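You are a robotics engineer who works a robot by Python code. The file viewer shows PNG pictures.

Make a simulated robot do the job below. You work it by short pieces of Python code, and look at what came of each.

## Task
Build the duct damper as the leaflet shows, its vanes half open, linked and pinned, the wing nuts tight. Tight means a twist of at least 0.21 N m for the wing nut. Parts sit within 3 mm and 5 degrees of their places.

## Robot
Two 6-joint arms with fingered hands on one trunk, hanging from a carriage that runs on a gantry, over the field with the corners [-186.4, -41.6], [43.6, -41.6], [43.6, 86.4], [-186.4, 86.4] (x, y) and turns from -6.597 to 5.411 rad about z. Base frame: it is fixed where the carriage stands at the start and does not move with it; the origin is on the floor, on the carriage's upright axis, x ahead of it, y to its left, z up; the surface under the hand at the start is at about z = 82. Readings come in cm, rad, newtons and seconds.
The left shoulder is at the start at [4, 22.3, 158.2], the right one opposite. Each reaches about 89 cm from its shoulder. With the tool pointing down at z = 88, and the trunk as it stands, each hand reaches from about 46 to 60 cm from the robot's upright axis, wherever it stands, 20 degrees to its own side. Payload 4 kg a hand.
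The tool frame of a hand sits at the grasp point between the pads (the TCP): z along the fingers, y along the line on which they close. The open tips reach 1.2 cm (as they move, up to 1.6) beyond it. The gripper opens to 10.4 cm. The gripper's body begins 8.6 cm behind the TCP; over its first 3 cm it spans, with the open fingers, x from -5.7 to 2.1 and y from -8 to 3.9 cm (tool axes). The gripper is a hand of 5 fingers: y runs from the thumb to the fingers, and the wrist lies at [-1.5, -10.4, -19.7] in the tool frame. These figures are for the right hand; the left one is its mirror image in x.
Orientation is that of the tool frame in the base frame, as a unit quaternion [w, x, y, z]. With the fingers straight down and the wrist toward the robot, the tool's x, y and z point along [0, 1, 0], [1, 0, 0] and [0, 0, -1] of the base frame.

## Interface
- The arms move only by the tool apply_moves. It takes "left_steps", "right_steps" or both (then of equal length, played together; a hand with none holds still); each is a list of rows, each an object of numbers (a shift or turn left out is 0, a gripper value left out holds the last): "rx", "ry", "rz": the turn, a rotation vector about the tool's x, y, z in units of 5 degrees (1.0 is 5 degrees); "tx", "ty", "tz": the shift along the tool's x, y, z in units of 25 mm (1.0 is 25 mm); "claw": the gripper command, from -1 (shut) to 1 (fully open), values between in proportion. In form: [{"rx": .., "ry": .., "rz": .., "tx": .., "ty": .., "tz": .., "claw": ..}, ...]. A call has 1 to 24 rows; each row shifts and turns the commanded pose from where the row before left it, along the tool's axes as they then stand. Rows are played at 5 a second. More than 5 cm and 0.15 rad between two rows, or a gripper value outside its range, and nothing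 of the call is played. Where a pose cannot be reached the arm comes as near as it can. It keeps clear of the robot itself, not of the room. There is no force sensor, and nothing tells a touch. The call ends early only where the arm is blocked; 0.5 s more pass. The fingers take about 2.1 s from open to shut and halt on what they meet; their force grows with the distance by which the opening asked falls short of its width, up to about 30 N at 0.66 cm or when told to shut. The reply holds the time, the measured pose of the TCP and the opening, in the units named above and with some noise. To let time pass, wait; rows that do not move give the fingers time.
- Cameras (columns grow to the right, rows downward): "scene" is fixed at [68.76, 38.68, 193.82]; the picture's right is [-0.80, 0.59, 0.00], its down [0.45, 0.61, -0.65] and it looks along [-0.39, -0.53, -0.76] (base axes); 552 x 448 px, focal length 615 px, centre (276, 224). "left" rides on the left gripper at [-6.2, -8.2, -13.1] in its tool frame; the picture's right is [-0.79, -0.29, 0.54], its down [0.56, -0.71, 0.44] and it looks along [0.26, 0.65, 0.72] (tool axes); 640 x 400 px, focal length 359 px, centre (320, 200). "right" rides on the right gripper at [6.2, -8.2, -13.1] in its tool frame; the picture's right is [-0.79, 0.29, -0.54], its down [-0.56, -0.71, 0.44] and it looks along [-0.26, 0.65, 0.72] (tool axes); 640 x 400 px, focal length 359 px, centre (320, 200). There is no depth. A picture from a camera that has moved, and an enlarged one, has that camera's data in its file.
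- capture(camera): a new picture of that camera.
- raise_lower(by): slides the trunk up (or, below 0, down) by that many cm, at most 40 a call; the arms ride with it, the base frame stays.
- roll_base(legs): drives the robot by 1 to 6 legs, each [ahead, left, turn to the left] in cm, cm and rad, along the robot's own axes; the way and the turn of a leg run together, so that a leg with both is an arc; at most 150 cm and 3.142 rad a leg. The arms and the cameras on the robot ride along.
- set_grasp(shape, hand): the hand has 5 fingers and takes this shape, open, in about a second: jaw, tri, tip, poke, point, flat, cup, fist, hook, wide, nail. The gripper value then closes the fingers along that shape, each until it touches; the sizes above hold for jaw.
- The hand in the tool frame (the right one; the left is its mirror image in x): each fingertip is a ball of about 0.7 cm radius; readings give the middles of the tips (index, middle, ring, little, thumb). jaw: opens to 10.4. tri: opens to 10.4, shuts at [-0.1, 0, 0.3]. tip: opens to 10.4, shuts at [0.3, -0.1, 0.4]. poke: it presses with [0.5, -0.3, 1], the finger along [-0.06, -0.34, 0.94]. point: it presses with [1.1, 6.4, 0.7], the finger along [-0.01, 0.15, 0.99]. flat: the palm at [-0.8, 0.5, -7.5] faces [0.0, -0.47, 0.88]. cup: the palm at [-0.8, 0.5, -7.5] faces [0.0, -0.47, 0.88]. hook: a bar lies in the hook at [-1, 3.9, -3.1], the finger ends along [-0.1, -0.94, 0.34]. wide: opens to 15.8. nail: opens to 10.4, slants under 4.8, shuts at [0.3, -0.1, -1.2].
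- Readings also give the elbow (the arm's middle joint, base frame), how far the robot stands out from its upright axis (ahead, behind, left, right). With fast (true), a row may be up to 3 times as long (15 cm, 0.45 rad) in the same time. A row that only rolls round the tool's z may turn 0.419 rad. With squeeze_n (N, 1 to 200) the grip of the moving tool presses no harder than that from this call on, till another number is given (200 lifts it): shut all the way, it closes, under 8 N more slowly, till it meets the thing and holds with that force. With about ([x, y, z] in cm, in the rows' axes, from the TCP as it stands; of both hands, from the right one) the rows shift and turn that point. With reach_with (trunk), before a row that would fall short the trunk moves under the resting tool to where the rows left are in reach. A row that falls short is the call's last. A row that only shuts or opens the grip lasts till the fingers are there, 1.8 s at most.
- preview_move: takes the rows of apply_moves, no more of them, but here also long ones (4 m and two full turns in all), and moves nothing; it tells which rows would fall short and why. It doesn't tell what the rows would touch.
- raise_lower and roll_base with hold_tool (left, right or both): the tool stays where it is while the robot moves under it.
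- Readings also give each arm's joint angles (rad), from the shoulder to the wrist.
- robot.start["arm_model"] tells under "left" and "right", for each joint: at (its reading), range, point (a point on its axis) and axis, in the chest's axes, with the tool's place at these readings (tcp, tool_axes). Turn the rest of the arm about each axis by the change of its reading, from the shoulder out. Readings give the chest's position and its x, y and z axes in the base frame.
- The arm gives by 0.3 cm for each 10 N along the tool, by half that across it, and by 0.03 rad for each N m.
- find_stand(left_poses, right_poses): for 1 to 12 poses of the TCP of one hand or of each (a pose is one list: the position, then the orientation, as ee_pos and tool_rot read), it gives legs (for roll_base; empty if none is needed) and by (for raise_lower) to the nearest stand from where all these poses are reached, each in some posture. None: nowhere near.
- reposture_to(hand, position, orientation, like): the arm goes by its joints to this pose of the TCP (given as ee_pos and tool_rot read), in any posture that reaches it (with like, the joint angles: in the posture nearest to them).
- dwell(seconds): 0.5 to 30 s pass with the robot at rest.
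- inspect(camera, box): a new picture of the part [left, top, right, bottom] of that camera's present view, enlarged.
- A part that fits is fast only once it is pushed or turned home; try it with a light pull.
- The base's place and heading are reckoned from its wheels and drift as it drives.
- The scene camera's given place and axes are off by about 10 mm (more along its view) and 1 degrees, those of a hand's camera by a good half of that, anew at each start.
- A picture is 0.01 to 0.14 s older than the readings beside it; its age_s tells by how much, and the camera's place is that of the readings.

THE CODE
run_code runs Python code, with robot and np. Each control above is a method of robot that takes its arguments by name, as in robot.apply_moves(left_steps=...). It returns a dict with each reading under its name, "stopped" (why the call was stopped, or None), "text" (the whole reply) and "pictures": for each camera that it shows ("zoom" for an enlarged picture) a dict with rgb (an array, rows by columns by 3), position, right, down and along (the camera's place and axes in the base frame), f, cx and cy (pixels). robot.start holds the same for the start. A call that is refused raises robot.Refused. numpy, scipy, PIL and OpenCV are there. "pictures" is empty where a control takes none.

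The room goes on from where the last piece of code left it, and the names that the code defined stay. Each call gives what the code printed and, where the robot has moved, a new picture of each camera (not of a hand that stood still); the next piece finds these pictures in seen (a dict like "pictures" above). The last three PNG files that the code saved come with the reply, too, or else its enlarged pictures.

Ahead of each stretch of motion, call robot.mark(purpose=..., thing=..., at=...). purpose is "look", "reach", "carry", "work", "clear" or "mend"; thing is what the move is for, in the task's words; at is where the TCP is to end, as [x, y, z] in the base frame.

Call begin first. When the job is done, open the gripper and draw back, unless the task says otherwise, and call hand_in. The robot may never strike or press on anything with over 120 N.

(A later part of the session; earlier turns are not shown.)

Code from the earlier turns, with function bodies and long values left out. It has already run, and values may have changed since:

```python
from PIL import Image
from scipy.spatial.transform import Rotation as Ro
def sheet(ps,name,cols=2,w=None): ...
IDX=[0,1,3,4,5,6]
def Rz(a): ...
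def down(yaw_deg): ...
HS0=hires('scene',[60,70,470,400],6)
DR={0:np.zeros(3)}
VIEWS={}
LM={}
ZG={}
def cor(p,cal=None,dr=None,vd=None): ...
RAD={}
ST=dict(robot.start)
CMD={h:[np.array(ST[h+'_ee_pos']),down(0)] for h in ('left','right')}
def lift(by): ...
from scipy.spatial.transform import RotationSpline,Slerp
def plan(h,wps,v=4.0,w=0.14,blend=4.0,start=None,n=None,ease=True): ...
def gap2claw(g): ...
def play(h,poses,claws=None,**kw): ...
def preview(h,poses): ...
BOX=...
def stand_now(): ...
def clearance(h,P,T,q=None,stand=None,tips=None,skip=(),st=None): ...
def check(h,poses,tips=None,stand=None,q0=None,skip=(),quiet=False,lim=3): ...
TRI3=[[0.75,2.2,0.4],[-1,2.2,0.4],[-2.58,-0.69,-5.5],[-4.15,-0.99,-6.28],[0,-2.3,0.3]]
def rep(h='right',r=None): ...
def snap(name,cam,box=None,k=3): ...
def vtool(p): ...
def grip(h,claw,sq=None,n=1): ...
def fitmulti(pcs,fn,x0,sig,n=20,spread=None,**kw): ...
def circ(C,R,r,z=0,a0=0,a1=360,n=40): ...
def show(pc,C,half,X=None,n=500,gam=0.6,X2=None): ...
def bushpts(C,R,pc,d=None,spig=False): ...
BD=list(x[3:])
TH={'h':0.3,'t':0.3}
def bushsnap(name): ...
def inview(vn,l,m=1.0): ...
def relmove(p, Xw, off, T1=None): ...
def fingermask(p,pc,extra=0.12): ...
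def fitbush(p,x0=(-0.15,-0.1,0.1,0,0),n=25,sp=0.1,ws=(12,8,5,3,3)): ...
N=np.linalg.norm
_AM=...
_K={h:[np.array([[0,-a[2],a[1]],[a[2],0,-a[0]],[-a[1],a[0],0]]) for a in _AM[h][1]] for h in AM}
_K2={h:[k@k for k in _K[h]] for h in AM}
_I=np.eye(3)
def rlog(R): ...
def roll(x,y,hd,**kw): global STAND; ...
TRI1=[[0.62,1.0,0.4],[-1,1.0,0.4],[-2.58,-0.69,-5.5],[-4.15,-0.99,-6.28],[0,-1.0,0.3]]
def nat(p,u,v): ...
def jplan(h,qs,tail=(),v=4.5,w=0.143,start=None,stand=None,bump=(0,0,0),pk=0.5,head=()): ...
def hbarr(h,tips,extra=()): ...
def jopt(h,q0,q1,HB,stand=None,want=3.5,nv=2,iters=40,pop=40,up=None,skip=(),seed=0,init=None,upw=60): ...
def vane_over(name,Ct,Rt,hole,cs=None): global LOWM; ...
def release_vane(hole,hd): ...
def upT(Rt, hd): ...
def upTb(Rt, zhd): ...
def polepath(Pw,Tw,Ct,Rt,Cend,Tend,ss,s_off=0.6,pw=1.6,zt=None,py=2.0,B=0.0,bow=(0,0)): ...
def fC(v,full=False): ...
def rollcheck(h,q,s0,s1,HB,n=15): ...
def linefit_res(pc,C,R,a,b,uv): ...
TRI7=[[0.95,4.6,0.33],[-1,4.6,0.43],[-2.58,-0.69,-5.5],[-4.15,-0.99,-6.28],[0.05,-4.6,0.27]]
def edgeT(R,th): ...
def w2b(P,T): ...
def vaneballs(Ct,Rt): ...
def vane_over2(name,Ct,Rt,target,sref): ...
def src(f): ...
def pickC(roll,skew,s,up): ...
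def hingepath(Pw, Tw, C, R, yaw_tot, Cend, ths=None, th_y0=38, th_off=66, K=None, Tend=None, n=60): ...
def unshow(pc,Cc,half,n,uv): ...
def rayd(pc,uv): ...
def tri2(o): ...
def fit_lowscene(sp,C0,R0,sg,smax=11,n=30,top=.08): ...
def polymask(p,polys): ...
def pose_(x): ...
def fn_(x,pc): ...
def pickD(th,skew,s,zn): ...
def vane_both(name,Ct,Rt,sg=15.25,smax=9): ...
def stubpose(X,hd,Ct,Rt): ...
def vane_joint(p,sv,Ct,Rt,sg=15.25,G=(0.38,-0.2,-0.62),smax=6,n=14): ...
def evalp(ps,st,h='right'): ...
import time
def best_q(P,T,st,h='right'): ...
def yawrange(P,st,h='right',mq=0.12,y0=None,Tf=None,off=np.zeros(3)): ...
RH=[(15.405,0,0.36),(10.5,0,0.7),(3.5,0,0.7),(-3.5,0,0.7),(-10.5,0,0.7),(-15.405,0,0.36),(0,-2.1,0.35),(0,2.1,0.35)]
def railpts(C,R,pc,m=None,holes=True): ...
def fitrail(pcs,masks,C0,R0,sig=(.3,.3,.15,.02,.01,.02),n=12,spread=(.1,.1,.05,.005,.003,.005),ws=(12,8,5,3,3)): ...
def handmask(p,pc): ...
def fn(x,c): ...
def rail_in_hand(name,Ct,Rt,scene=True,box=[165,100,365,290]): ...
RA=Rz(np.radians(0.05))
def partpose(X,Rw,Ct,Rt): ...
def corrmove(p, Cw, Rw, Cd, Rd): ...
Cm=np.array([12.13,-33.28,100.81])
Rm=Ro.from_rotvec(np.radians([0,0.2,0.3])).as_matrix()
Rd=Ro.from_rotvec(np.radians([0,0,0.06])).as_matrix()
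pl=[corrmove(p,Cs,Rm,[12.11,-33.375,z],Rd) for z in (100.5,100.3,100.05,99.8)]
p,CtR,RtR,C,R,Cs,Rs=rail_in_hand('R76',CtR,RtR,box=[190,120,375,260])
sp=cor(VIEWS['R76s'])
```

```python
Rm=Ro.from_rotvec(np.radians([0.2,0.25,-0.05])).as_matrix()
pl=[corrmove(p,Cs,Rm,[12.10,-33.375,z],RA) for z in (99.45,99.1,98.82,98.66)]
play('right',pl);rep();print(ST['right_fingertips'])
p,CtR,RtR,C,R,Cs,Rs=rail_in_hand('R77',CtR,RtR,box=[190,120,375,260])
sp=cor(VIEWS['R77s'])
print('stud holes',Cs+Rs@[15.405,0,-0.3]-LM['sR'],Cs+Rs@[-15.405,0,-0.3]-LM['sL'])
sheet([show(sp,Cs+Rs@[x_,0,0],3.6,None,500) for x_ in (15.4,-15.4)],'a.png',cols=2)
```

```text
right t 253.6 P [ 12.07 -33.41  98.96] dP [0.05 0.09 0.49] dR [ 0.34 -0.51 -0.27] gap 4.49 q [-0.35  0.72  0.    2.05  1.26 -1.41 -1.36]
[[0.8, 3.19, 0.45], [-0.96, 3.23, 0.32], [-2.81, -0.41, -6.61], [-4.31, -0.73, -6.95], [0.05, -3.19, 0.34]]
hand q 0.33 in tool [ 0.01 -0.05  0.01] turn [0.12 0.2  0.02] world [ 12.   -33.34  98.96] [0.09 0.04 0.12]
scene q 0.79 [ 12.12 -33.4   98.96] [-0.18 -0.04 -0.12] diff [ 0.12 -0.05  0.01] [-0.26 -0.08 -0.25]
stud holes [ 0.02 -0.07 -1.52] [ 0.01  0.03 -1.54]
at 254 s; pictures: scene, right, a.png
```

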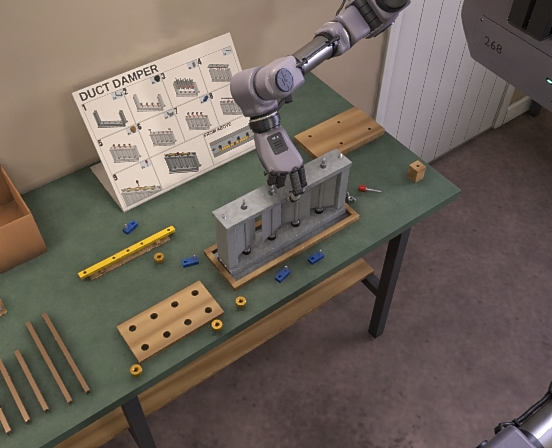

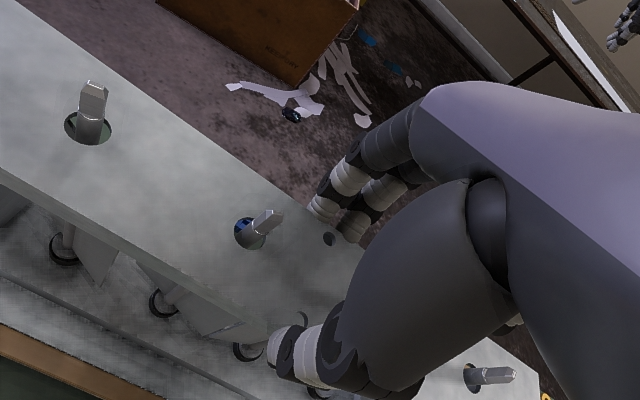

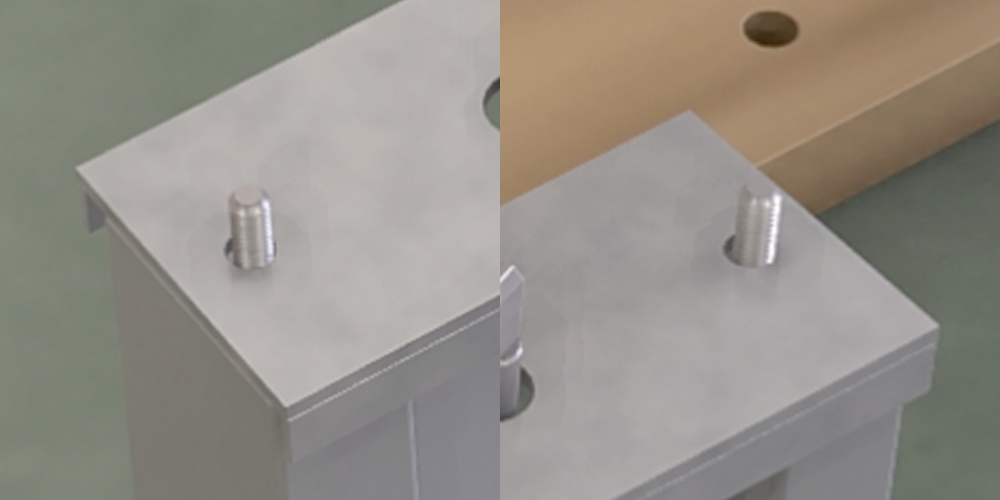

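```python
ZR=98.93
del BOX['trail'];BOX['toprail']=([-4.5,-36.2,97.6],[28.75,-30.55,ZR])
BOX['rack']=([35,-33.5,82],[55.2,-23.3,83.2]);BOX['link']=([32,-50.5,82],[56,-48.3,84])
for k in (1,2,3,4): BOX['shaft%d'%k]=(LM['g%d'%k]-[.4,.4,0],LM['g%d'%k]+[.4,.4,16.2])
BOX['postR']=([26.35,-35.65,84],[28.7,-31.1,98.6]);BOX['postL']=([-4.45,-35.65,84],[-2.1,-31.1,98.6])
def ikb(h,P,T,X0,n=22):
    # batch IK in chest axes
    rg=_AM[h][5];X=np.array(X0,float).copy()
    pt,ax,at,tcp,ta,_=_AM[h]
    for it in range(n):
        m=len(X);R=np.tile(_I,(m,1,1));t=np.zeros((m,3));ps=[];As=[]
        for i in range(6):
            ps.append(R@pt[i]+t);As.append(R@ax[i]);d=(X[:,i]-at[i])[:,None,None];Ri=_I+np.sin(d)*_K[h][i]+(1-np.cos(d))*_K2[h][i]
            t=t+np.einsum('nij,nj->ni',R,pt[i]-Ri@pt[i]);R=R@Ri
        p=R@tcp+t;Rt=R@ta;ps=np.stack(ps,1);As=np.stack(As,1)
        J=np.concatenate([np.cross(As,p[:,None]-ps),20*As],2).transpose(0,2,1)
        e=np.concatenate([P-p,20*Ro.from_matrix(T@Rt.transpose(0,2,1)).as_rotvec()],1);ne=np.linalg.norm(e,axis=1)
        dx=np.einsum('nji,nj->ni',J,np.linalg.solve(J@J.transpose(0,2,1)+(0.3+0.2*ne)[:,None,None]*np.eye(6),e[...,None])[...,0])
        X=np.clip(X+dx*np.minimum(1,0.4/np.maximum(np.abs(dx).max(1),1e-9))[:,None],rg[:,0],rg[:,1])
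    return X,ne
def qualb(h,X):
    rg=_AM[h][5].copy();rg[1,0]=-0.15;rg[2,0]=0.35
    return np.minimum(np.minimum(X-rg[:,0],rg[:,1]-X).min(1),-X[:,4]-0.05)
def feas(poses,stands,h='right'):
    # -> quality [stand,pose], joints
    Pp=np.array([a for a,b_ in poses]);Tp=np.array([b_ for a,b_ in poses]);P=[];T=[];X0=[]
    for x,y,hd,z in stands:
        Rb=Rz(hd);P.append((Pp-[x,y,z])@Rb);T.append(Rb.T@Tp)
    P=np.concatenate(P);T=np.concatenate(T);yaw=np.arctan2(T[:,1,1],T[:,0,1]);yaw=np.where(yaw>2.75,yaw-2*np.pi,yaw)
    X0=np.c_[0*yaw,0.5+0*yaw,1.4+0*yaw,0.3+0.5*yaw,-1+0*yaw,-yaw*1.0-0.2].clip(-2.8,2.8)
    X,e=ikb(h,P,T,X0);Qq=np.where(e<0.05,qualb(h,X),-9)
    return Qq.reshape(len(stands),-1),X.reshape(len(stands),-1,6)
YS=np.arange(-140,121,20)
def yawok(Pw,tips,lim=2.0,skip=('table','rack')):
    return np.array([clearance('right',*w2b(np.array(Pw,float),down(a)),tips=tips,skip=skip)[0][0]>lim for a in YS])
tasks={}
for l in ('y1','y2','y3','y4'): tasks[l]=([LM[l],LM[l]+[0,0,4]],yawok(LM[l],TRI3,skip=('table','rack','nest','link')))
for k in (1,2,3,4): tasks['p%d'%k]=([np.r_[LM['g%d'%k][:2],100],np.r_[LM['g%d'%k][:2],104.5]],np.ones(len(YS),bool))
print({k:YS[v[1]].tolist() for k,v in tasks.items() if k[0]=='y'})
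poses=[(P_,down(a)) for k,v in tasks.items() for P_ in v[0] for a in YS]
stands=[(x,y,hd,z) for x in (-10,0,10,20) for y in (0,8,16,24) for hd in (0.2,-0.04,-0.3,-0.6,-0.9) for z in (144,149.5)]
t0=time.time();Qq,X=feas(poses,stands);Qq=Qq.reshape(len(stands),len(tasks),2,len(YS)).min(2)
Qq=np.where(np.array([v[1] for v in tasks.values()])[None],Qq,-9);best=Qq.max(2);print(time.time()-t0)
for i in np.argsort(-best.min(1))[:8]: print(stands[i],best[i].round(2),YS[Qq[i].argmax(1)])
print('without y1')
for i in np.argsort(-best[:,1:].min(1))[:6]: print(stands[i],best[i].round(2),YS[Qq[i].argmax(1)])
```

```text
{'y1': [-140, -120, -100, -80, -60, -40, -20, 0, 20, 40, 60, 80, 100, 120], 'y2': [-140, -120, -100, -80, 20, 40, 60, 80, 100, 120], 'y3': [-140, -120, -100, -80, -60, -40, -20, 0, 100, 120], 'y4': [-140, -120, -100, -80, -20]}
7.06145453453064
(0, 8, -0.04, 149.5) [0.24 0.66 0.35 0.15 0.46 0.2  0.11 0.06] [  20   20  100  -20  100 -100 -100 -120]
(10, 8, -0.3, 149.5) [0.09 0.59 0.16 0.02 0.36 0.28 0.12 0.07] [  40   20  100  -20  100  120 -120 -140]
(0, 0, 0.2, 149.5) [ 0.41  0.76  0.43  0.05  0.12  0.03 -0.01  0.02] [  60   60  100  -20  -60  -60 -120 -140]
(10, 24, -0.6, 144) [-0.07 -0.07  0.16  0.22  0.59  0.66  0.63  0.22] [-20 -80   0 -20  20  40  60 100]
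(10, 16, -0.6, 144) [-0.09  0.13  0.02  0.01  0.44  0.46  0.47  0.04] [  20  -80  100  -20   40   60   80 -120]
(20, 8, -0.6, 149.5) [-0.09  0.43 -0.03 -0.02  0.29  0.28  0.16  0.09] [  60   20  100  -20   80   80 -140 -140]
(0, 0, -0.04, 149.5) [ 0.15  0.64  0.2  -0.1   0.28  0.17 -0.05 -0.04] [  40   40  100  -20  100  120  -60 -140]
(20, 24, -0.9, 144) [-0.19 -0.09  0.02  0.13  0.55  0.55  0.68  0.52] [  0 -80   0 -20   0  20  20  40]
without y1
(0, 8, -0.04, 149.5) [0.24 0.66 0.35 0.15 0.46 0.2  0.11 0.06] [  20   20  100  -20  100 -100 -100 -120]
(-10, 8, 0.2, 149.5) [-9.    0.36  0.36  0.32  0.45  0.18  0.11  0.05] [-140  -80    0  -20  120  -80 -100 -120]
(-10, 0, 0.2, 149.5) [-9.    0.56  0.4   0.12  0.47  0.15  0.1   0.04] [-140   20  100  -20  120  -80  -60 -120]
(10, 8, -0.3, 149.5) [0.09 0.59 0.16 0.02 0.36 0.28 0.12 0.07] [  40   20  100  -20  100  120 -120 -140]
(10, 16, -0.6, 144) [-0.09  0.13  0.02  0.01  0.44  0.46  0.47  0.04] [  20  -80  100  -20   40   60   80 -120]
(10, 16, -0.6, 149.5) [-9.   -0.01 -0.01  0.04  0.56  0.48  0.53  0.35] [-140  -80    0  -20   40   60   60  100]
at 254 s; pictures: none, as the robot has not moved
```

```python
for k in (1,2,3,4): tasks['p%d'%k]=([np.r_[LM['g%d'%k][:2],100],np.r_[LM['g%d'%k][:2],104]],np.ones(len(YS),bool))
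for l in ('y1','y2','y3','y4'): tasks[l]=([LM[l],LM[l]+[0,0,4]],yawok(LM[l],TRI3,lim=1.5,skip=('table','rack','nest','link')))
poses=[(P_,down(a)) for k,v in tasks.items() for P_ in v[0] for a in YS]
stands=[(x,y,hd,z) for x in (-4,2,8,14,20) for y in (6,11,16,21,26) for hd in (0.1,-0.1,-0.3,-0.5,-0.7) for z in (143,146.5,150,153)]
t0=time.time();Qq,X=feas(poses,stands);Qq=Qq.reshape(len(stands),len(tasks),2,len(YS)).min(2)
Qq=np.where(np.array([v[1] for v in tasks.values()])[None],Qq,-9);best=Qq.max(2);print(time.time()-t0)
for i in np.argsort(-best.min(1))[:8]: print(stands[i],best[i].round(2),YS[Qq[i].argmax(1)])
print('without y1')
for i in np.argsort(-best[:,1:].min(1))[:6]: print(stands[i],best[i].round(2),YS[Qq[i].argmax(1)])
print('y1,y2,p1,p2');ix=[0,1,4,5]
for i in np.argsort(-best[:,ix].min(1))[:5]: print(stands[i],best[i].round(2),YS[Qq[i].argmax(1)])
print('y3,y4,p3,p4');ix=[2,3,6,7]
for i in np.argsort(-best[:,ix].min(1))[:5]: print(stands[i],best[i].round(2),YS[Qq[i].argmax(1)])
```

```text
21.048346042633057
(-4, 6, 0.1, 150) [0.25 0.61 0.46 0.19 0.5  0.18 0.14 0.09] [  20   20   60  -20  120  -80 -100 -120]
(8, 11, -0.3, 150) [0.09 0.53 0.27 0.1  0.48 0.42 0.19 0.12] [  20   20   60  -20   80  100 -120 -140]
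(2, 11, -0.1, 150) [0.24 0.48 0.41 0.19 0.55 0.23 0.15 0.07] [  20   20   60  -20  100 -100 -100 -140]
(20, 26, -0.7, 143) [0.06 0.34 0.27 0.37 0.64 0.73 0.55 0.18] [ 20 -20   0 -20  20  40  60 100]
(2, 6, -0.1, 153) [0.08 0.53 0.29 0.06 0.49 0.38 0.19 0.14] [   0   20   60  -20  100  120 -120 -120]
(2, 6, -0.1, 150) [0.15 0.65 0.3  0.05 0.42 0.3  0.16 0.11] [  20   20   60  -20  100  120 -120 -120]
(14, 16, -0.5, 150) [0.04 0.44 0.24 0.17 0.57 0.57 0.24 0.14] [  20  -20   60  -20   60   80 -120 -140]
(8, 11, -0.3, 153) [0.03 0.43 0.26 0.1  0.55 0.49 0.29 0.19] [   0  -20   60  -20   80  100 -120 -140]
without y1
(20, 26, -0.7, 143) [0.06 0.34 0.27 0.37 0.64 0.73 0.55 0.18] [ 20 -20   0 -20  20  40  60 100]
(2, 16, -0.3, 150) [-9.    0.3   0.3   0.18  0.65  0.62  0.35  0.19] [-140  -20   60  -20   60   80  100 -120]
(-4, 11, -0.1, 153) [-9.    0.21  0.35  0.18  0.67  0.59  0.4   0.22] [-140  -20   60  -20   80  100  120 -120]
(14, 16, -0.5, 153) [-0.01  0.37  0.24  0.17  0.6   0.54  0.44  0.28] [   0  -20   60  -20   60   60  100 -140]
(2, 11, -0.1, 153) [-0.1   0.35  0.39  0.19  0.55  0.48  0.22  0.15] [   0  -20   60  -20  100  120 -100 -140]
(8, 16, -0.3, 153) [-0.1   0.38  0.35  0.22  0.62  0.49  0.32  0.15] [   0  -20   60  -20   60  100  120 -140]
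y1,y2,p1,p2
(8, 21, -0.3, 146.5) [ 0.26  0.58  0.47  0.38  0.59  0.27 -9.   -9.  ] [  20  -20   60  -20   80  120 -140 -140]
(20, 26, -0.5, 146.5) [ 0.26  0.45  0.46  0.53  0.66  0.44 -9.   -9.  ] [  20  -80    0  -20   60   80 -140 -140]
(8, 11, -0.1, 153) [ 0.26  0.48  0.43  0.21  0.46  0.26  0.12 -9.  ] [  20   20   60  -20  120 -100 -140 -140]
(2, 6, 0.1, 153) [ 0.32  0.5   0.46  0.18  0.29  0.25  0.16 -9.  ] [  20   20   60  -20  -80 -100 -120 -140]
(2, 16, -0.1, 150) [ 0.26  0.42  0.5   0.32  0.59  0.25  0.14 -9.  ] [   0  -20   60  -20  100 -100 -120 -140]
y3,y4,p3,p4
(2, 26, -0.3, 153) [-9.   -9.    0.36  0.37  0.86  0.7   0.57  0.46] [-140 -140    0  -20   40   60   80  100]
(14, 26, -0.5, 153) [-9.   -9.    0.33  0.37  0.79  0.69  0.6   0.47] [-140 -140    0  -20   20   40   60   80]
(8, 26, -0.5, 146.5) [-9.   -9.    0.33  0.32  0.69  0.78  0.59  0.35] [-140 -140   60  -20   20   40   60  100]
(-4, 26, -0.3, 150) [-9.   -9.    0.31  0.33  0.85  0.86  0.69  0.43] [-140 -140    0  -20   20   40   60   80]
(14, 26, -0.5, 150) [ 0.08 -9.    0.38  0.39  0.77  0.61  0.49  0.31] [ -20 -140   60  -20   40   60   80  120]
at 254 s; pictures: none, as the robot has not moved
```

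```python
stands=[(x,y,hd,z) for x in (14,19,24,29,34) for y in (20,24,28,32) for hd in (-0.55,-0.65,-0.75,-0.85,-0.95) for z in (139,141.5,144,146.5)]
Qq,X=feas(poses,stands);Qq=Qq.reshape(len(stands),len(tasks),2,len(YS)).min(2)
Qq=np.where(np.array([v[1] for v in tasks.values()])[None],Qq,-9);best=Qq.max(2)
for i in np.argsort(-best.min(1))[:8]: print(stands[i],best[i].round(2),YS[Qq[i].argmax(1)])
v=VIEWS['R56'];c=cor(v)
for uv in ((207,207),(150,330),(262,230)):
    d=rayd(c,nat(v,*uv));print(uv,d,[ (c['position']+d*(z-c['position'][2])/d[2]).round(0).tolist() for z in (90,75,0)])
pl_=robot.capture(camera='left')['pictures']['left'];print(pl_['position'],ST['left_ee_pos'])
sheet([seen['right'] if 'right' in seen else pl_,pl_],'a.png')
```

```text
(29, 32, -0.65, 144) [0.31 0.36 0.62 0.62 0.59 0.34 0.41 0.37] [ 20 -80   0 -20  40  60  60  60]
(34, 32, -0.75, 141.5) [0.28 0.49 0.65 0.64 0.58 0.51 0.31 0.38] [ 20 -80   0 -20  20  40  40  40]
(34, 32, -0.75, 144) [0.28 0.36 0.61 0.66 0.8  0.47 0.46 0.32] [ 20 -80   0 -20  20  40  40  40]
(34, 32, -0.65, 144) [0.39 0.51 0.73 0.58 0.56 0.39 0.4  0.27] [ 20 -80   0 -60  40  60  60  60]
(34, 32, -0.65, 146.5) [0.37 0.32 0.69 0.52 0.62 0.41 0.34 0.27] [ 20 -80   0 -60  40  40  60  40]
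(24, 32, -0.65, 141.5) [0.25 0.34 0.53 0.65 0.74 0.55 0.42 0.26] [ 20 -80   0 -20  20  40  60  80]
(34, 28, -0.75, 146.5) [0.23 0.43 0.54 0.63 0.58 0.59 0.39 0.36] [ 40 -80   0 -20  40  40  60  60]
(34, 28, -0.75, 144) [0.23 0.45 0.57 0.62 0.63 0.38 0.23 0.26] [ 40 -80   0 -20  40  60  80  80]
(207, 207) [ 0.8   0.59 -0.09] [[158.0, 76.0, 90.0], [292.0, 175.0, 75.0], [963.0, 671.0, 0.0]]
(150, 330) [ 0.57  0.82 -0.09] [[116.0, 127.0, 90.0], [214.0, 269.0, 75.0], [705.0, 978.0, 0.0]]
(262, 230) [ 0.78  0.58 -0.25] [[55.0, -0.0, 90.0], [103.0, 35.0, 75.0], [341.0, 211.0, 0.0]]
[ 37.38  34.11 118.57] [45.9, 39.91, 105.46]
at 254 s; pictures: a.png
```

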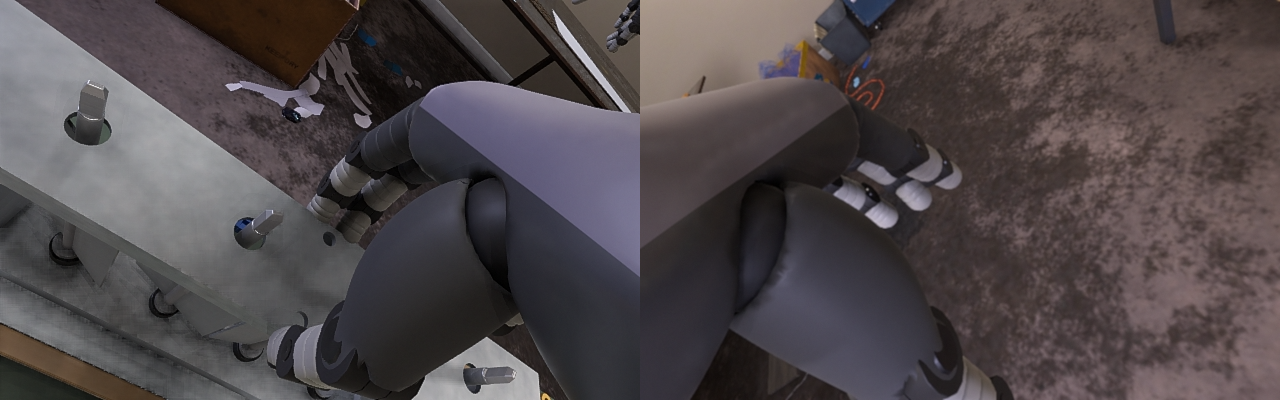

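```python
for st in [(29,32,-0.65,144),(30,28,-0.65,145),(28,24,-0.6,146)]:
    Qq,X=feas(poses,[st]);Qq=Qq.reshape(len(tasks),2,len(YS)).min(1);print(st);print('   ',' '.join('%5d'%a for a in YS))
    for (k,v),r_ in zip(tasks.items(),Qq): print(k,' '.join(('%5.2f'%a if a>-5 and ok else '    -') for a,ok in zip(r_,v[1])))
sp=cor(HS0) if 'name' in HS0 else None
sv=snap('S77','scene',[110,235,260,390],6);Image.fromarray(sv['rgb']).save('a.png')
```

```text
(29, 32, -0.65, 144)
     -140  -120  -100   -80   -60   -40   -20     0    20    40    60    80   100   120
y1     - -0.04 -0.03 -0.00  0.05  0.12  0.20  0.27  0.31  0.29     -     -     -     -
y2     -     -  0.20  0.36     -     -     -     -     -     -     -     -     -     -
y3  0.13  0.13  0.17  0.23  0.32  0.42  0.53  0.62     -     -  0.31     -     -     -
y4  0.26  0.28  0.33  0.41  0.50  0.59  0.62     -     -     -     -     -     -     -
p1  0.06  0.33     -     -     -     -     -     -     -  0.59  0.24     -     -     -
p2     -     -     -     -     -     -     -     -     -  0.32  0.34  0.08     -     -
p3     -     -     -     -     -     -     -     -     -     -  0.41  0.18  0.05     -
p4     -     -     -     -     -     -     -     -     -     -  0.37  0.23  0.17     -
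(30, 28, -0.65, 145)
     -140  -120  -100   -80   -60   -40   -20     0    20    40    60    80   100   120
y1 -0.09 -0.10 -0.09 -0.06 -0.02  0.06  0.15  0.22  0.27  0.28  0.18     -     -     -
y2     -  0.27  0.42  0.48     -     -  0.43     -     -     -     -     -     -     -
y3  0.06  0.06  0.10  0.17  0.25  0.35  0.47  0.57     -     -  0.35     -     -     -
y4  0.21  0.22  0.27  0.34  0.44  0.55  0.58     -     -     -     -     -     -     -
p1  0.04  0.32     -     -     -     -     -     -     -  0.42  0.44  0.13     -     -
p2     -     -     -     -     -     -     -     -     -     -     -  0.30  0.07     -
p3     -     -     -     -     -     -     -     -     -     -     -     -     -     -
p4     -     -     -     -     -     -     -     -     -     -     -     -     -     -
(28, 24, -0.6, 146)
     -140  -120  -100   -80   -60   -40   -20     0    20    40    60    80   100   120
y1 -0.12 -0.14 -0.13 -0.11 -0.07 -0.00  0.08  0.17  0.23  0.25  0.23     -     -     -
y2  0.18  0.36  0.40  0.45     -     -  0.67     -     -     -     -     -     -     -
y3 -0.01 -0.01  0.01  0.07  0.16  0.26  0.38  0.49     -     -  0.41     -     -     -
y4  0.13  0.14  0.18  0.25  0.34  0.45  0.55     -     -     -     -     -     -     -
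p1     -  0.25     -     -     -     -     -     -     -     -  0.39  0.36  0.07     -
p2     -     -     -     -     -     -     -     -     -     -     -     -     -  0.14
p3     -     -     -     -     -     -     -     -     -     -     -     -     -     -
p4     -     -     -     -     -     -     -     -     -     -     -     -     -     -
at 254 s; pictures: a.png
```

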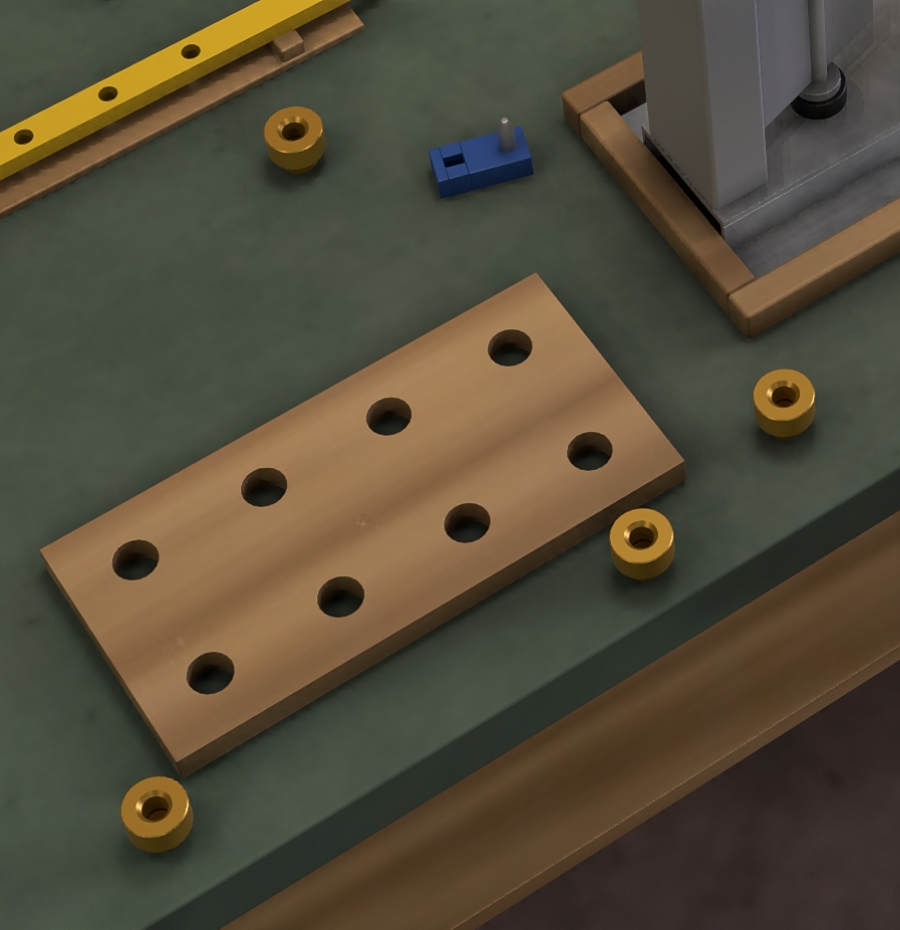

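```python
DZ=16
for k in (1,2,3,4): tasks['p%d'%k]=([np.r_[LM['g%d'%k][:2],100-DZ],np.r_[LM['g%d'%k][:2],104.5-DZ]],np.ones(len(YS),bool))
poses=[(P_,down(a)) for k,v in tasks.items() for P_ in v[0] for a in YS]
stands=[(x,y,hd,z) for x in (0,7,14,21) for y in (6,12,18,24) for hd in (-0.04,-0.2,-0.35,-0.5) for z in (142,146)]
Qq,X=feas(poses,stands);Qq=Qq.reshape(len(stands),len(tasks),2,len(YS)).min(2)
Qq=np.where(np.array([v[1] for v in tasks.values()])[None],Qq,-9);best=Qq.max(2);cnt=(Qq>0.15).sum(2)
for i in np.argsort(-(best.min(1)+0.02*cnt[:,4:].min(1)))[:3]:
    print(stands[i]);print('   ',' '.join('%5d'%a for a in YS))
    for (k,v),r_ in zip(tasks.items(),Qq[i]): print(k,' '.join(('%5.2f'%a if a>-5 else '    -') for a in r_))
```

```text
(7, 24, -0.2, 146)
     -140  -120  -100   -80   -60   -40   -20     0    20    40    60    80   100   120
y1     -     -     -  0.06  0.17  0.21  0.27  0.34  0.36     -     -     -     -     -
y2     -     -  0.22  0.42     -     -  0.50     -     -     -     -     -     -     -
y3  0.17  0.16  0.16  0.19  0.24  0.32  0.41  0.51     -     -  0.63     -  0.20  0.07
y4  0.18  0.23  0.24  0.28  0.35  0.43  0.53     -     -     -     -     -     -     -
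p1  0.25  0.44  0.55  0.60  0.53  0.39  0.26  0.22  0.44  0.69  0.74  0.50  0.30  0.13
p2  0.30  0.51  0.52  0.40  0.29  0.21     - -0.04  0.30  0.45  0.61  0.60  0.41  0.26
p3  0.41  0.40  0.28  0.17  0.07  0.01     - -0.29 -0.64  0.25  0.39  0.52  0.52  0.32
p4  0.26  0.17  0.07     -     -     -     -     -     -  0.07  0.23  0.32  0.39  0.27
(14, 24, -0.35, 146)
     -140  -120  -100   -80   -60   -40   -20     0    20    40    60    80   100   120
y1     -     -  0.01  0.03  0.06  0.11  0.18  0.25  0.31  0.26     -     -     -     -
y2     -  0.11  0.40  0.50     -     -  0.60     -     -     -     -     -     -     -
y3  0.08  0.06  0.07  0.11  0.17  0.25  0.35  0.46     -     -  0.55     -  0.12     -
y4  0.17  0.17  0.18  0.23  0.30  0.39  0.50     -     -     -     -     -     -     -
p1  0.30  0.48  0.51  0.58  0.54  0.37  0.29  0.32  0.58  0.77  0.66  0.43  0.21  0.06
p2  0.35  0.57  0.52  0.40  0.30  0.17  0.01  0.11  0.39  0.54  0.71  0.51  0.33  0.17
p3  0.47  0.41  0.29  0.17  0.09     -     - -0.45  0.15  0.36  0.50  0.60  0.44  0.23
p4  0.28  0.18  0.07     -     -     -     -     -     -  0.24  0.35  0.45  0.34  0.17
(21, 24, -0.5, 146)
     -140  -120  -100   -80   -60   -40   -20     0    20    40    60    80   100   120
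y1     - -0.09 -0.09 -0.07 -0.03  0.02  0.10  0.18  0.24  0.26     -     -     -     -
y2     -  0.29  0.40  0.45     -     -  0.64     -     -     -     -     -     -     -
y3  0.01 -0.01  0.01  0.05  0.13  0.22  0.33  0.44     -     -  0.45     -  0.04     -
y4  0.12  0.12  0.15  0.21  0.29  0.39  0.51     -     -     -     -     -     -     -
p1  0.37  0.45  0.50  0.57  0.52  0.37  0.34  0.44  0.70  0.82  0.55  0.31  0.12  0.01
p2  0.43  0.57  0.52  0.41  0.33  0.16  0.08  0.27  0.50  0.67  0.61  0.40  0.22  0.09
p3  0.54  0.42  0.30  0.19  0.12     - -0.16  0.06  0.36  0.51  0.65  0.47  0.32  0.09
p4  0.31  0.20  0.09  0.01     -     -     - -0.74  0.23  0.42  0.55  0.39  0.21  0.03
at 254 s; pictures: none, as the robot has not moved
```

```python
P0,T0=CMD['right']
robot.mark(purpose='clear',thing='top rail',at=[round(float(a),1) for a in P0+[0,0,5]])
play('right',[(P0+[0,0,0.2],T0)]);grip('right',gap2claw(7.0))
pl=plan('right',[(P0+[0,0,5.6],T0)],v=2.5);check('right',pl,tips=TRI7,lim=2)
play('right',pl,[None,None]+[gap2claw(3.8)]*(len(pl)-2));rep()
p=snap('R78','right',[0,0,580,400],3)
sv=snap('S78','scene',[190,120,375,260],6)
s0=stand_now();s1=(7,24,-0.2,s0[3]);print(rollcheck('right',ST['right_joint angles'],s0,s1,hbarr('right',TRI3)))
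pc=cor(p);sp=cor(sv)
C,R,q,x,sd=fitrail([sp],None,np.array([12.11,-33.38,98.93]),RA,sig=(.2,.2,.04,.002,.002,.01),n=10,spread=(.1,.1,0,0,0,.004),ws=(8,5,3,3));print(q,C,np.degrees(rlog(R)))
Image.fromarray(sv['rgb']).save('a.png')
```

```text
rows 4 ikerr 0.00 maxdq 0.08 qend [-0.39  0.92  0.    2.19  1.4  -1.32 -1.22] min|q6| 1.32 margin 0.33(j4) [(0.7, 'shaft2', 'f3', 0), (1.1, 'toprail', 'tip0', 0)]
right t 256.9 P [ 12.16 -33.47 104.31] dP [0.14 0.03 0.24] dR [ 0.16 -0.44 -0.33] gap 4.2 q [-0.4   0.94  0.    2.19  1.4  -1.29 -1.22]
[ 3.   2.7  2.1  2.3  3.3  4.7  5.3  6.2  7.2  8.4  9.6 10.9 12.3 13.5 14.8]
0.8865979381443299 [ 12.11 -33.41  98.94] [-0.09 -0.02 -0.12]
at 257 s; pictures: scene, right, a.png
```

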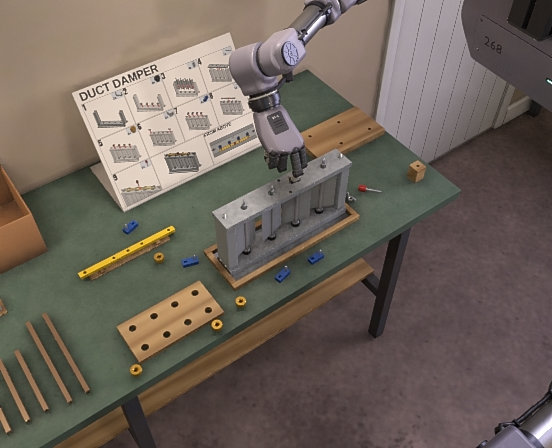

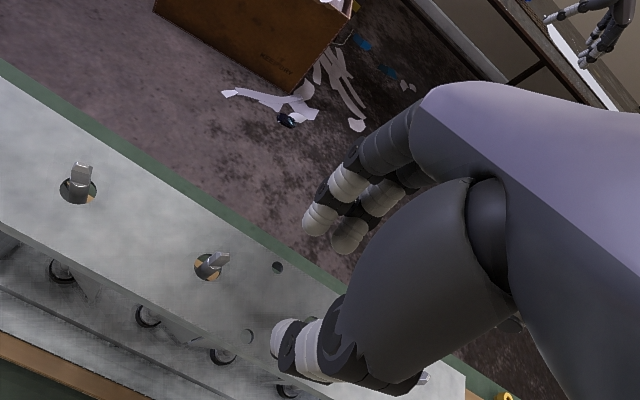

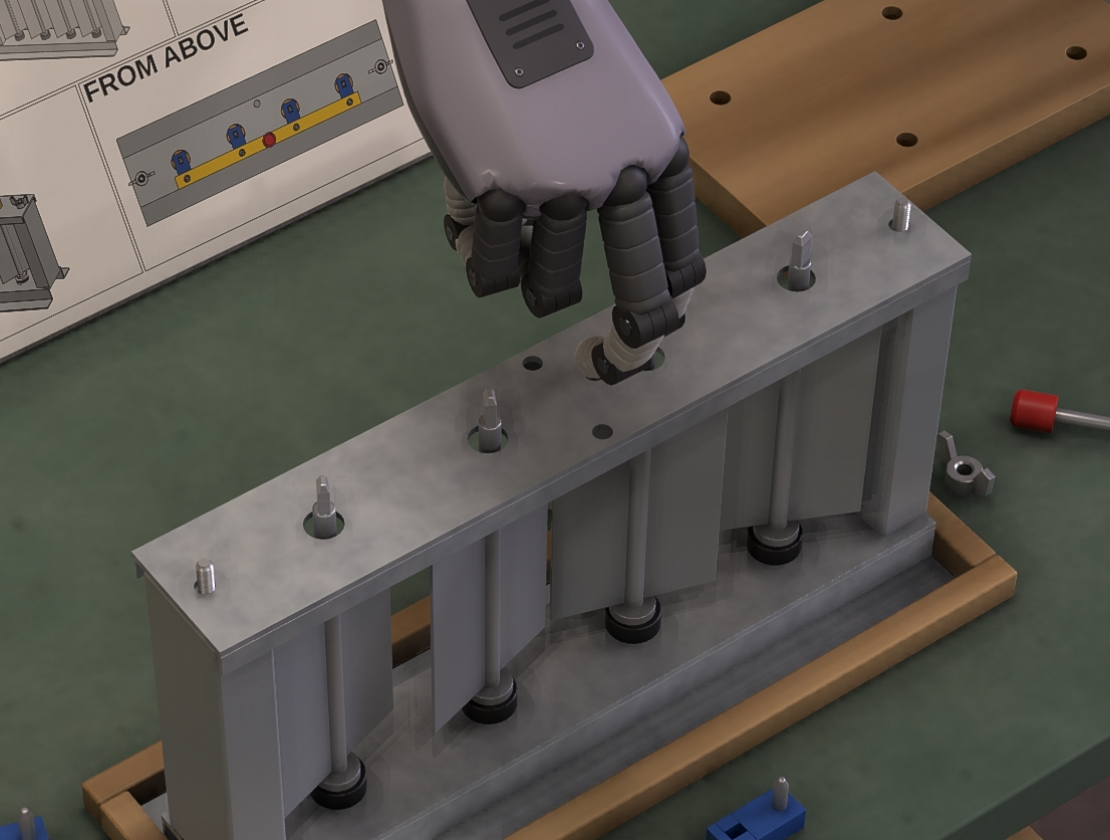

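```python
RLC,RLR=C.copy(),Rz(np.radians(-0.1));ZR=98.94
for nm,(x_,y_,r_) in zip(['u0','u1','u2','u3','u4','u7','u5','u6'],RH):
    if nm in('u0','u7'): continue
    LM[nm]=RLC+RLR@[x_,y_,0];RAD[nm]=r_;ZG[nm]='u'
TH['u']=0.3;TH['t']=0.3
robot.mark(purpose='reach',thing='brass bush',at=[56.6,-21.9,84.0])
roll(7,24,-0.2);lift(-3.5);rep()
BOFF=np.array([-0.2,-0.12,0.12])
def bushpose(X,yaw,dz=0):
    T=down(yaw);return np.array(X)+[0,0,dz]-T@BOFF,T
hov=w2b(*bushpose(LM['y1'],-40,3.5))
Qq,X=feas([hov,w2b(*bushpose(LM['y1'],-40,0))],[stand_now()]);print(Qq,X)
def q7(x): q=np.zeros(7);q[IDX]=x;return q
qe=q7(X[0,0])
Q=jopt('right',ST['right_joint angles'],qe,hbarr('right',TRI3),want=5)
pl=jplan('right',Q,tail=[hov]);check('right',pl,tips=TRI3,lim=6);print(preview('right',pl)[:200])
pl2=plan('right',[(hov[0]+[-3,1,4],hov[1]),hov],w=0.143);check('right',pl2,tips=TRI3,lim=6);print(preview('right',pl2)[:200])
```

```text
stand 6 [  6.78  23.81  -0.2  149.48] [6.79, 23.82, -0.195]
right t 260.4 P [ 28.62 -13.36 100.8 ] dP [0.26 0.11 0.24] dR [ 0.13 -0.49 -0.4 ] gap 3.76 q [-0.4   0.94  0.    2.19  1.4  -1.29 -1.22]
[[0.21 0.21]] [[[ 0.34  0.06  1.01 -0.33 -0.79  0.66]
  [ 0.39  0.06  0.8  -0.4  -0.65  0.75]]]
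jopt cost 20.3 min slack -0.2 path [[29.0, -14.0, 101.0], [34.0, -16.0, 99.0], [39.0, -17.0, 98.0], [44.0, -18.0, 97.0], [48.0, -19.0, 97.0], [51.0, -20.0, 95.0], [55.0, -22.0, 91.0]]
rows 17 ikerr 0.00 maxdq 0.18 qend [ 0.34  0.06  0.    1.01 -0.33 -0.79  0.66] min|q6| 0.79 margin 0.35(j4) [(4.0, 'rack', 'tip1', 16), (4.4, 'table', 'tip0', 16)]
every row is in reach
right fingertips at the last pose, as now bent (base frame): [[59.5, -23.3, 87.5], [58.3, -24.7, 87.5], [54.7, -23.7, 93.4], [53.5, -24.8, 94.1], [55.0, -20.4, 87.6]]
rows 18 ikerr 0.00 maxdq 0.18 qend [ 0.34  0.06  0.    1.01 -0.33 -0.79  0.66] min|q6| 0.79 margin 0.35(j4) [(4.0, 'rack', 'tip1', 17), (4.4, 'table', 'tip0', 17)]
every row is in reach
right fingertips at the last pose, as now bent (base frame): [[59.5, -23.3, 87.5], [58.3, -24.7, 87.5], [54.7, -23.8, 93.4], [53.5, -24.8, 94.1], [55.0, -20.4, 87.6]]
at 260 s; pictures: scene, right, left
```

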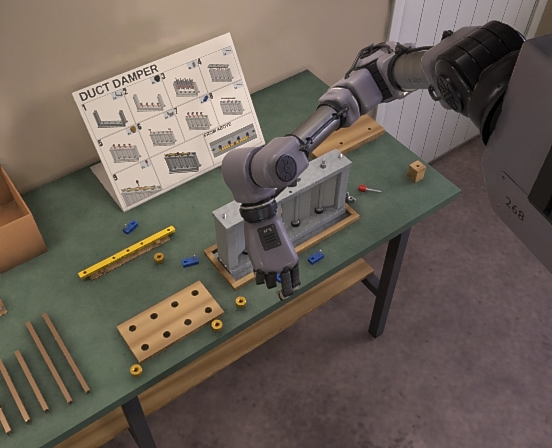

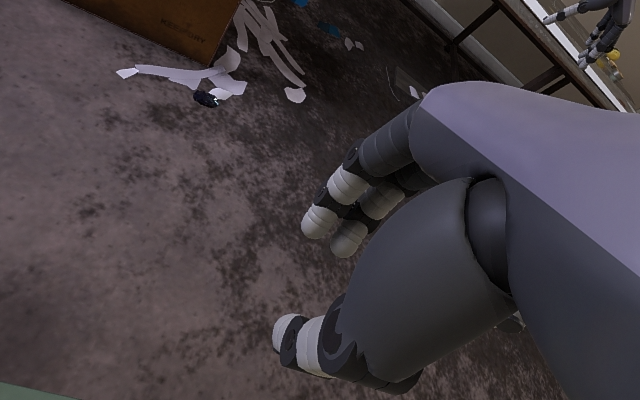

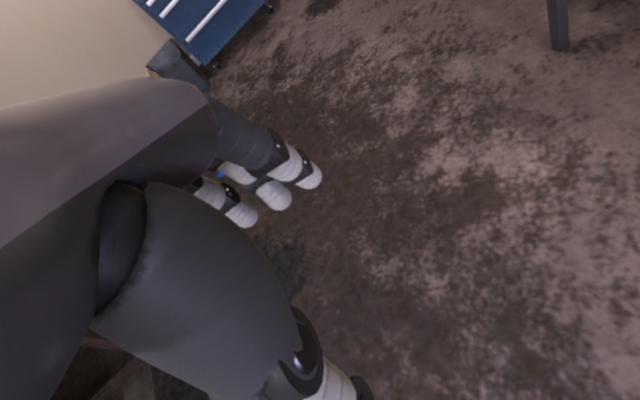

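```python
play('right',pl2);rep()
p=snap('R79','right',[150,130,460,400],4);pc=cor(p);print(BD)
fn=lambda x,c:bushpts(x[:3],np.eye(3),c,d=x[3:])
x,q,sd=fitmulti([pc],fn,np.r_[LM['y1'],BD],[.5,.5,.001,.05,.05,.05,.05,.1],n=30,spread=[.25,.25,0,0,0,0,0,.03],masks=[fingermask(p,pc)],gmin=0.006)
print(q,x,x[:3]-LM['y1'])
Image.fromarray(show(pc,x[:3]-[0,0,.5],2.5,fn(x,pc)[0],500)).save('a.png')
print([l for l in LM if l[0] in 'kl' and inview('R79',l)])
```

```text
right t 264.5 P [ 57.01 -22.24  87.94] dP [ 0.15 -0.18  0.42] dR [ 0.16 -0.43 -0.43] gap 3.76 q [ 0.34  0.07  0.    1.02 -0.32 -0.8   0.67]
[np.float64(1.082788028806019), np.float64(0.5819206569661166), np.float64(0.43396612429748427), np.float64(0.16162015443992003), np.float64(0.9084919601942683)]
0.8235294117647058 [ 56.53 -21.86  83.91   1.1    0.59   0.44   0.16   1.1 ] [-0.03  0.08  0.  ]
[]
at 264 s; pictures: scene, right, a.png
```

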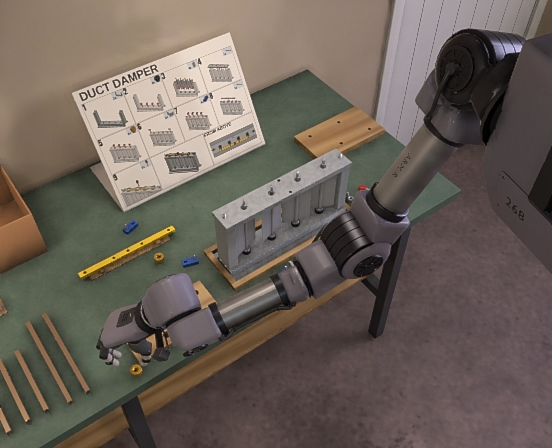

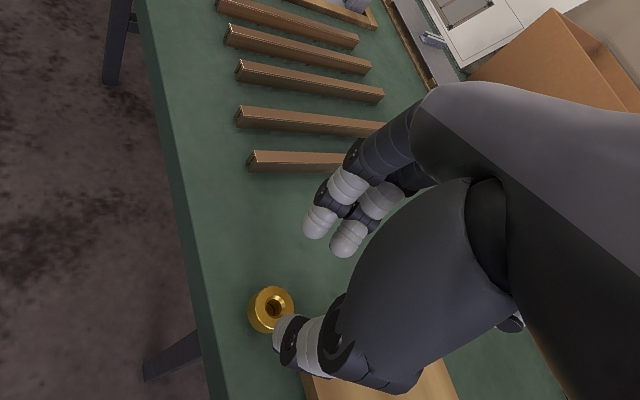

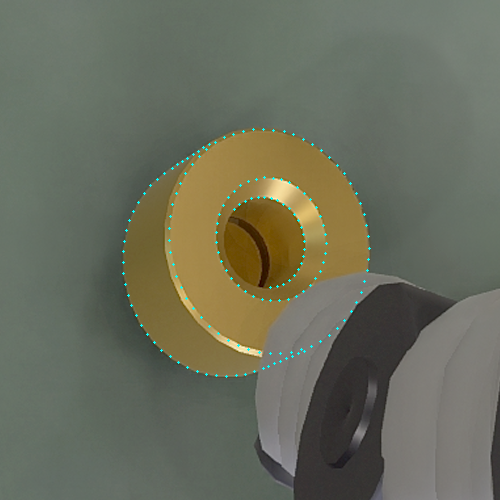

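```python
BD0=list(BD);BD=[1.10,0.59,0.44,0.16,1.1]
def pick_bush(p,X,sq=8):
    tgt=relmove(p,X,BOFF);pl=plan('right',[(tgt[0]+[0,0,1.8],tgt[1]),tgt],v=1.6,blend=1)
    play('right',pl,[None]*(len(pl)-1)+[gap2claw(3.2)]);grip('right',-1,sq=sq);rep();print(ST['right_fingertips'])
pick_bush(p,x[:3])
p=bushsnap('R80');xb,tip,im=fitbush(p,x0=(-0.2,-0.12,0.12,0,0),n=15);Image.fromarray(im).save('a.png')
```

```text
right t 267.0 P [ 56.72 -21.9   84.05] dP [ 0.04 -0.11  0.44] dR [ 0.09 -0.49 -0.39] gap 1.47 q [ 0.38  0.06  0.    0.81 -0.4  -0.65  0.76]
[[0.74, 1.28, 0.42], [-1.06, 1.24, 0.35], [-2.59, -0.67, -5.66], [-4.2, -0.96, -6.31], [0.06, -1.71, 0.28]]
bush in tool [-0.29 -0.01  0.14] tilt [-0.09  0.14] q 0.53 sd [0.02 0.02 0.03] [0.53 0.33] tip [-0.29 -0.01  1.99]
at 267 s; pictures: scene, right, a.png
```

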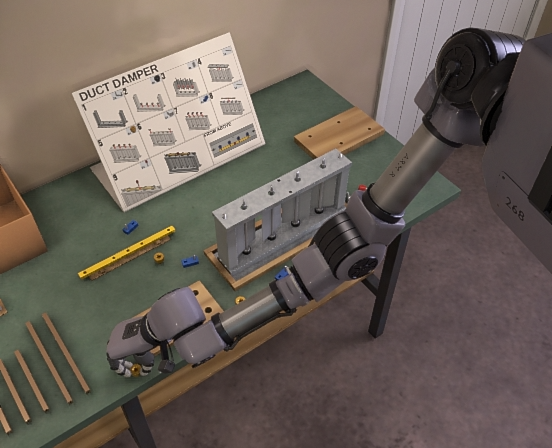

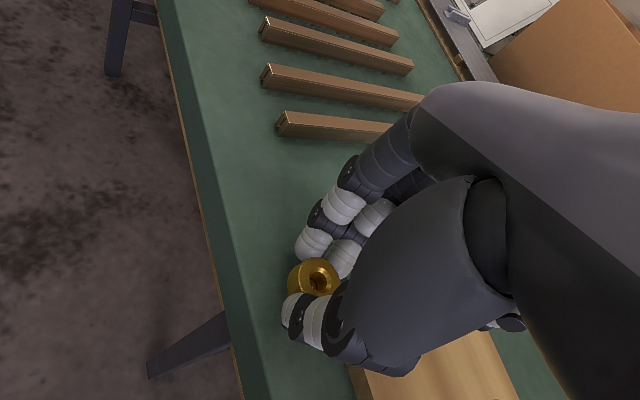

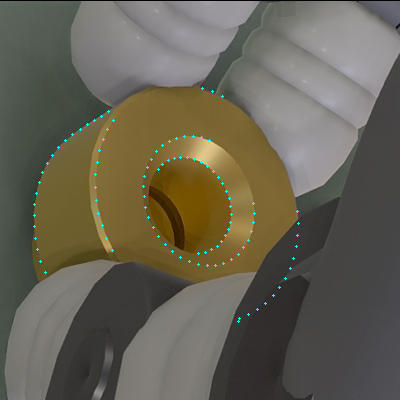

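```python
ZT_=101.24
def carry_bush(k,yaw,xb,via=None):
    X=LM['u%d'%k].copy();X[2]=ZT_+0.7+1.9;T=down(yaw);P_=X-T@xb[:3];hov=w2b(P_,T)
    P0,T0=CMD['right'];d=(P0-hov[0])*[1,1,0];L=N(d);d/=L
    wp=[(hov[0]+d*min(9,L*0.7)+[0,0,1.3],Slerp([0,1],Ro.from_matrix([T0,hov[1]]))(0.85).as_matrix()),(hov[0]+d*1.5+[0,0,0.9],hov[1]),(hov[0]-[0,0,0.3],hov[1])]
    if via is not None: wp=via+wp
    pl=plan('right',wp,blend=3);check('right',pl,tips=TRI1,lim=3);txt=preview('right',pl)
    if not txt.startswith('every'): print(txt);return False
    play('right',pl);rep();return True
robot.mark(purpose='carry',thing='brass bush',at=[22.6,-33.4,100.1])
lift(16);carry_bush(1,-70,xb)
p=snap('R81','right',[0,60,460,400],4);pc=cor(p)
xb,tip,im=fitbush(p,x0=xb,n=10)
C,R,q,x,sd=fitrail([pc],[handmask(p,pc)],RLC,RLR,sig=(.4,.4,.1,.003,.003,.005),n=16,spread=(.15,.15,.05,0,0,0));print(q,x[:3],np.degrees(x[3:]),sd[:3])
X=LM['u1'].copy();X[2]=ZT_
Image.fromarray(show(pc,X+[2,0,0],6,railpts(C,R,pc)[0],800,X2=np.array([X,LM['sR']])+x[:3])).save('a.png')
```

```text
rows 11 ikerr 0.00 maxdq 0.17 qend [-0.55  0.56  0.    1.68 -0.2  -0.93  1.48] min|q6| 0.70 margin 0.47(j2) [(1.4, 'shaft1', 'tip1', 10)]
right t 272.1 P [ 22.85 -33.35 103.82] dP [-0.1   0.13  0.14] dR [-0.08 -0.51 -0.63] gap 0.0 q [-0.55  0.56  0.    1.69 -0.21 -0.93  1.5 ]
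bush in tool [-0.26  0.02  0.11] tilt [ 3.44 -6.67] q 0.11 sd [0.06 0.07 0.13] [4.35 4.33] tip [-0.47 -0.1   1.94]
0.16752577319587628 [-0.11  0.08  0.01] [ 0.   -0.01  0.02] [0.01 0.03 0.04]
at 272 s; pictures: scene, right, left, a.png
```

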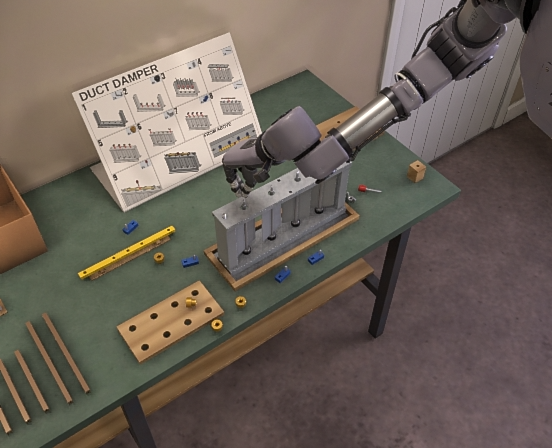

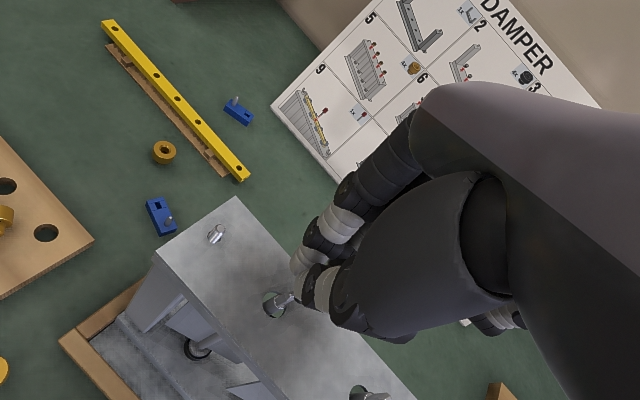

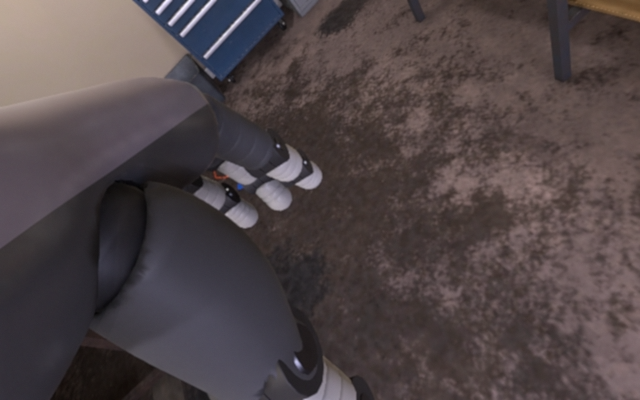

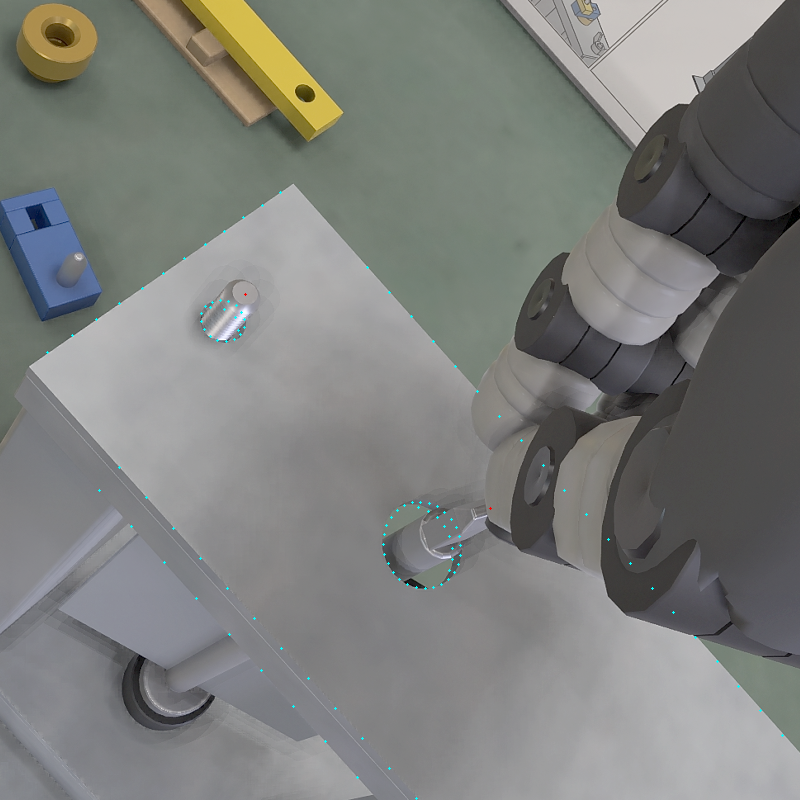

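```python
sv=snap('S81','scene',[145,265,237,340],6);sp=cor(sv)
a=nat(p,0,170);b_=nat(p,70,270)
sheet([sv['rgb'],p['rgb'][int(a[1]):int(b_[1]),0:int(b_[0])]],'a.png')
sv2=snap('S81b','scene',[100,215,345,390],4);Image.fromarray(sv2['rgb']).save('b.png')
```

```text
at 272 s; pictures: a.png, b.png
```

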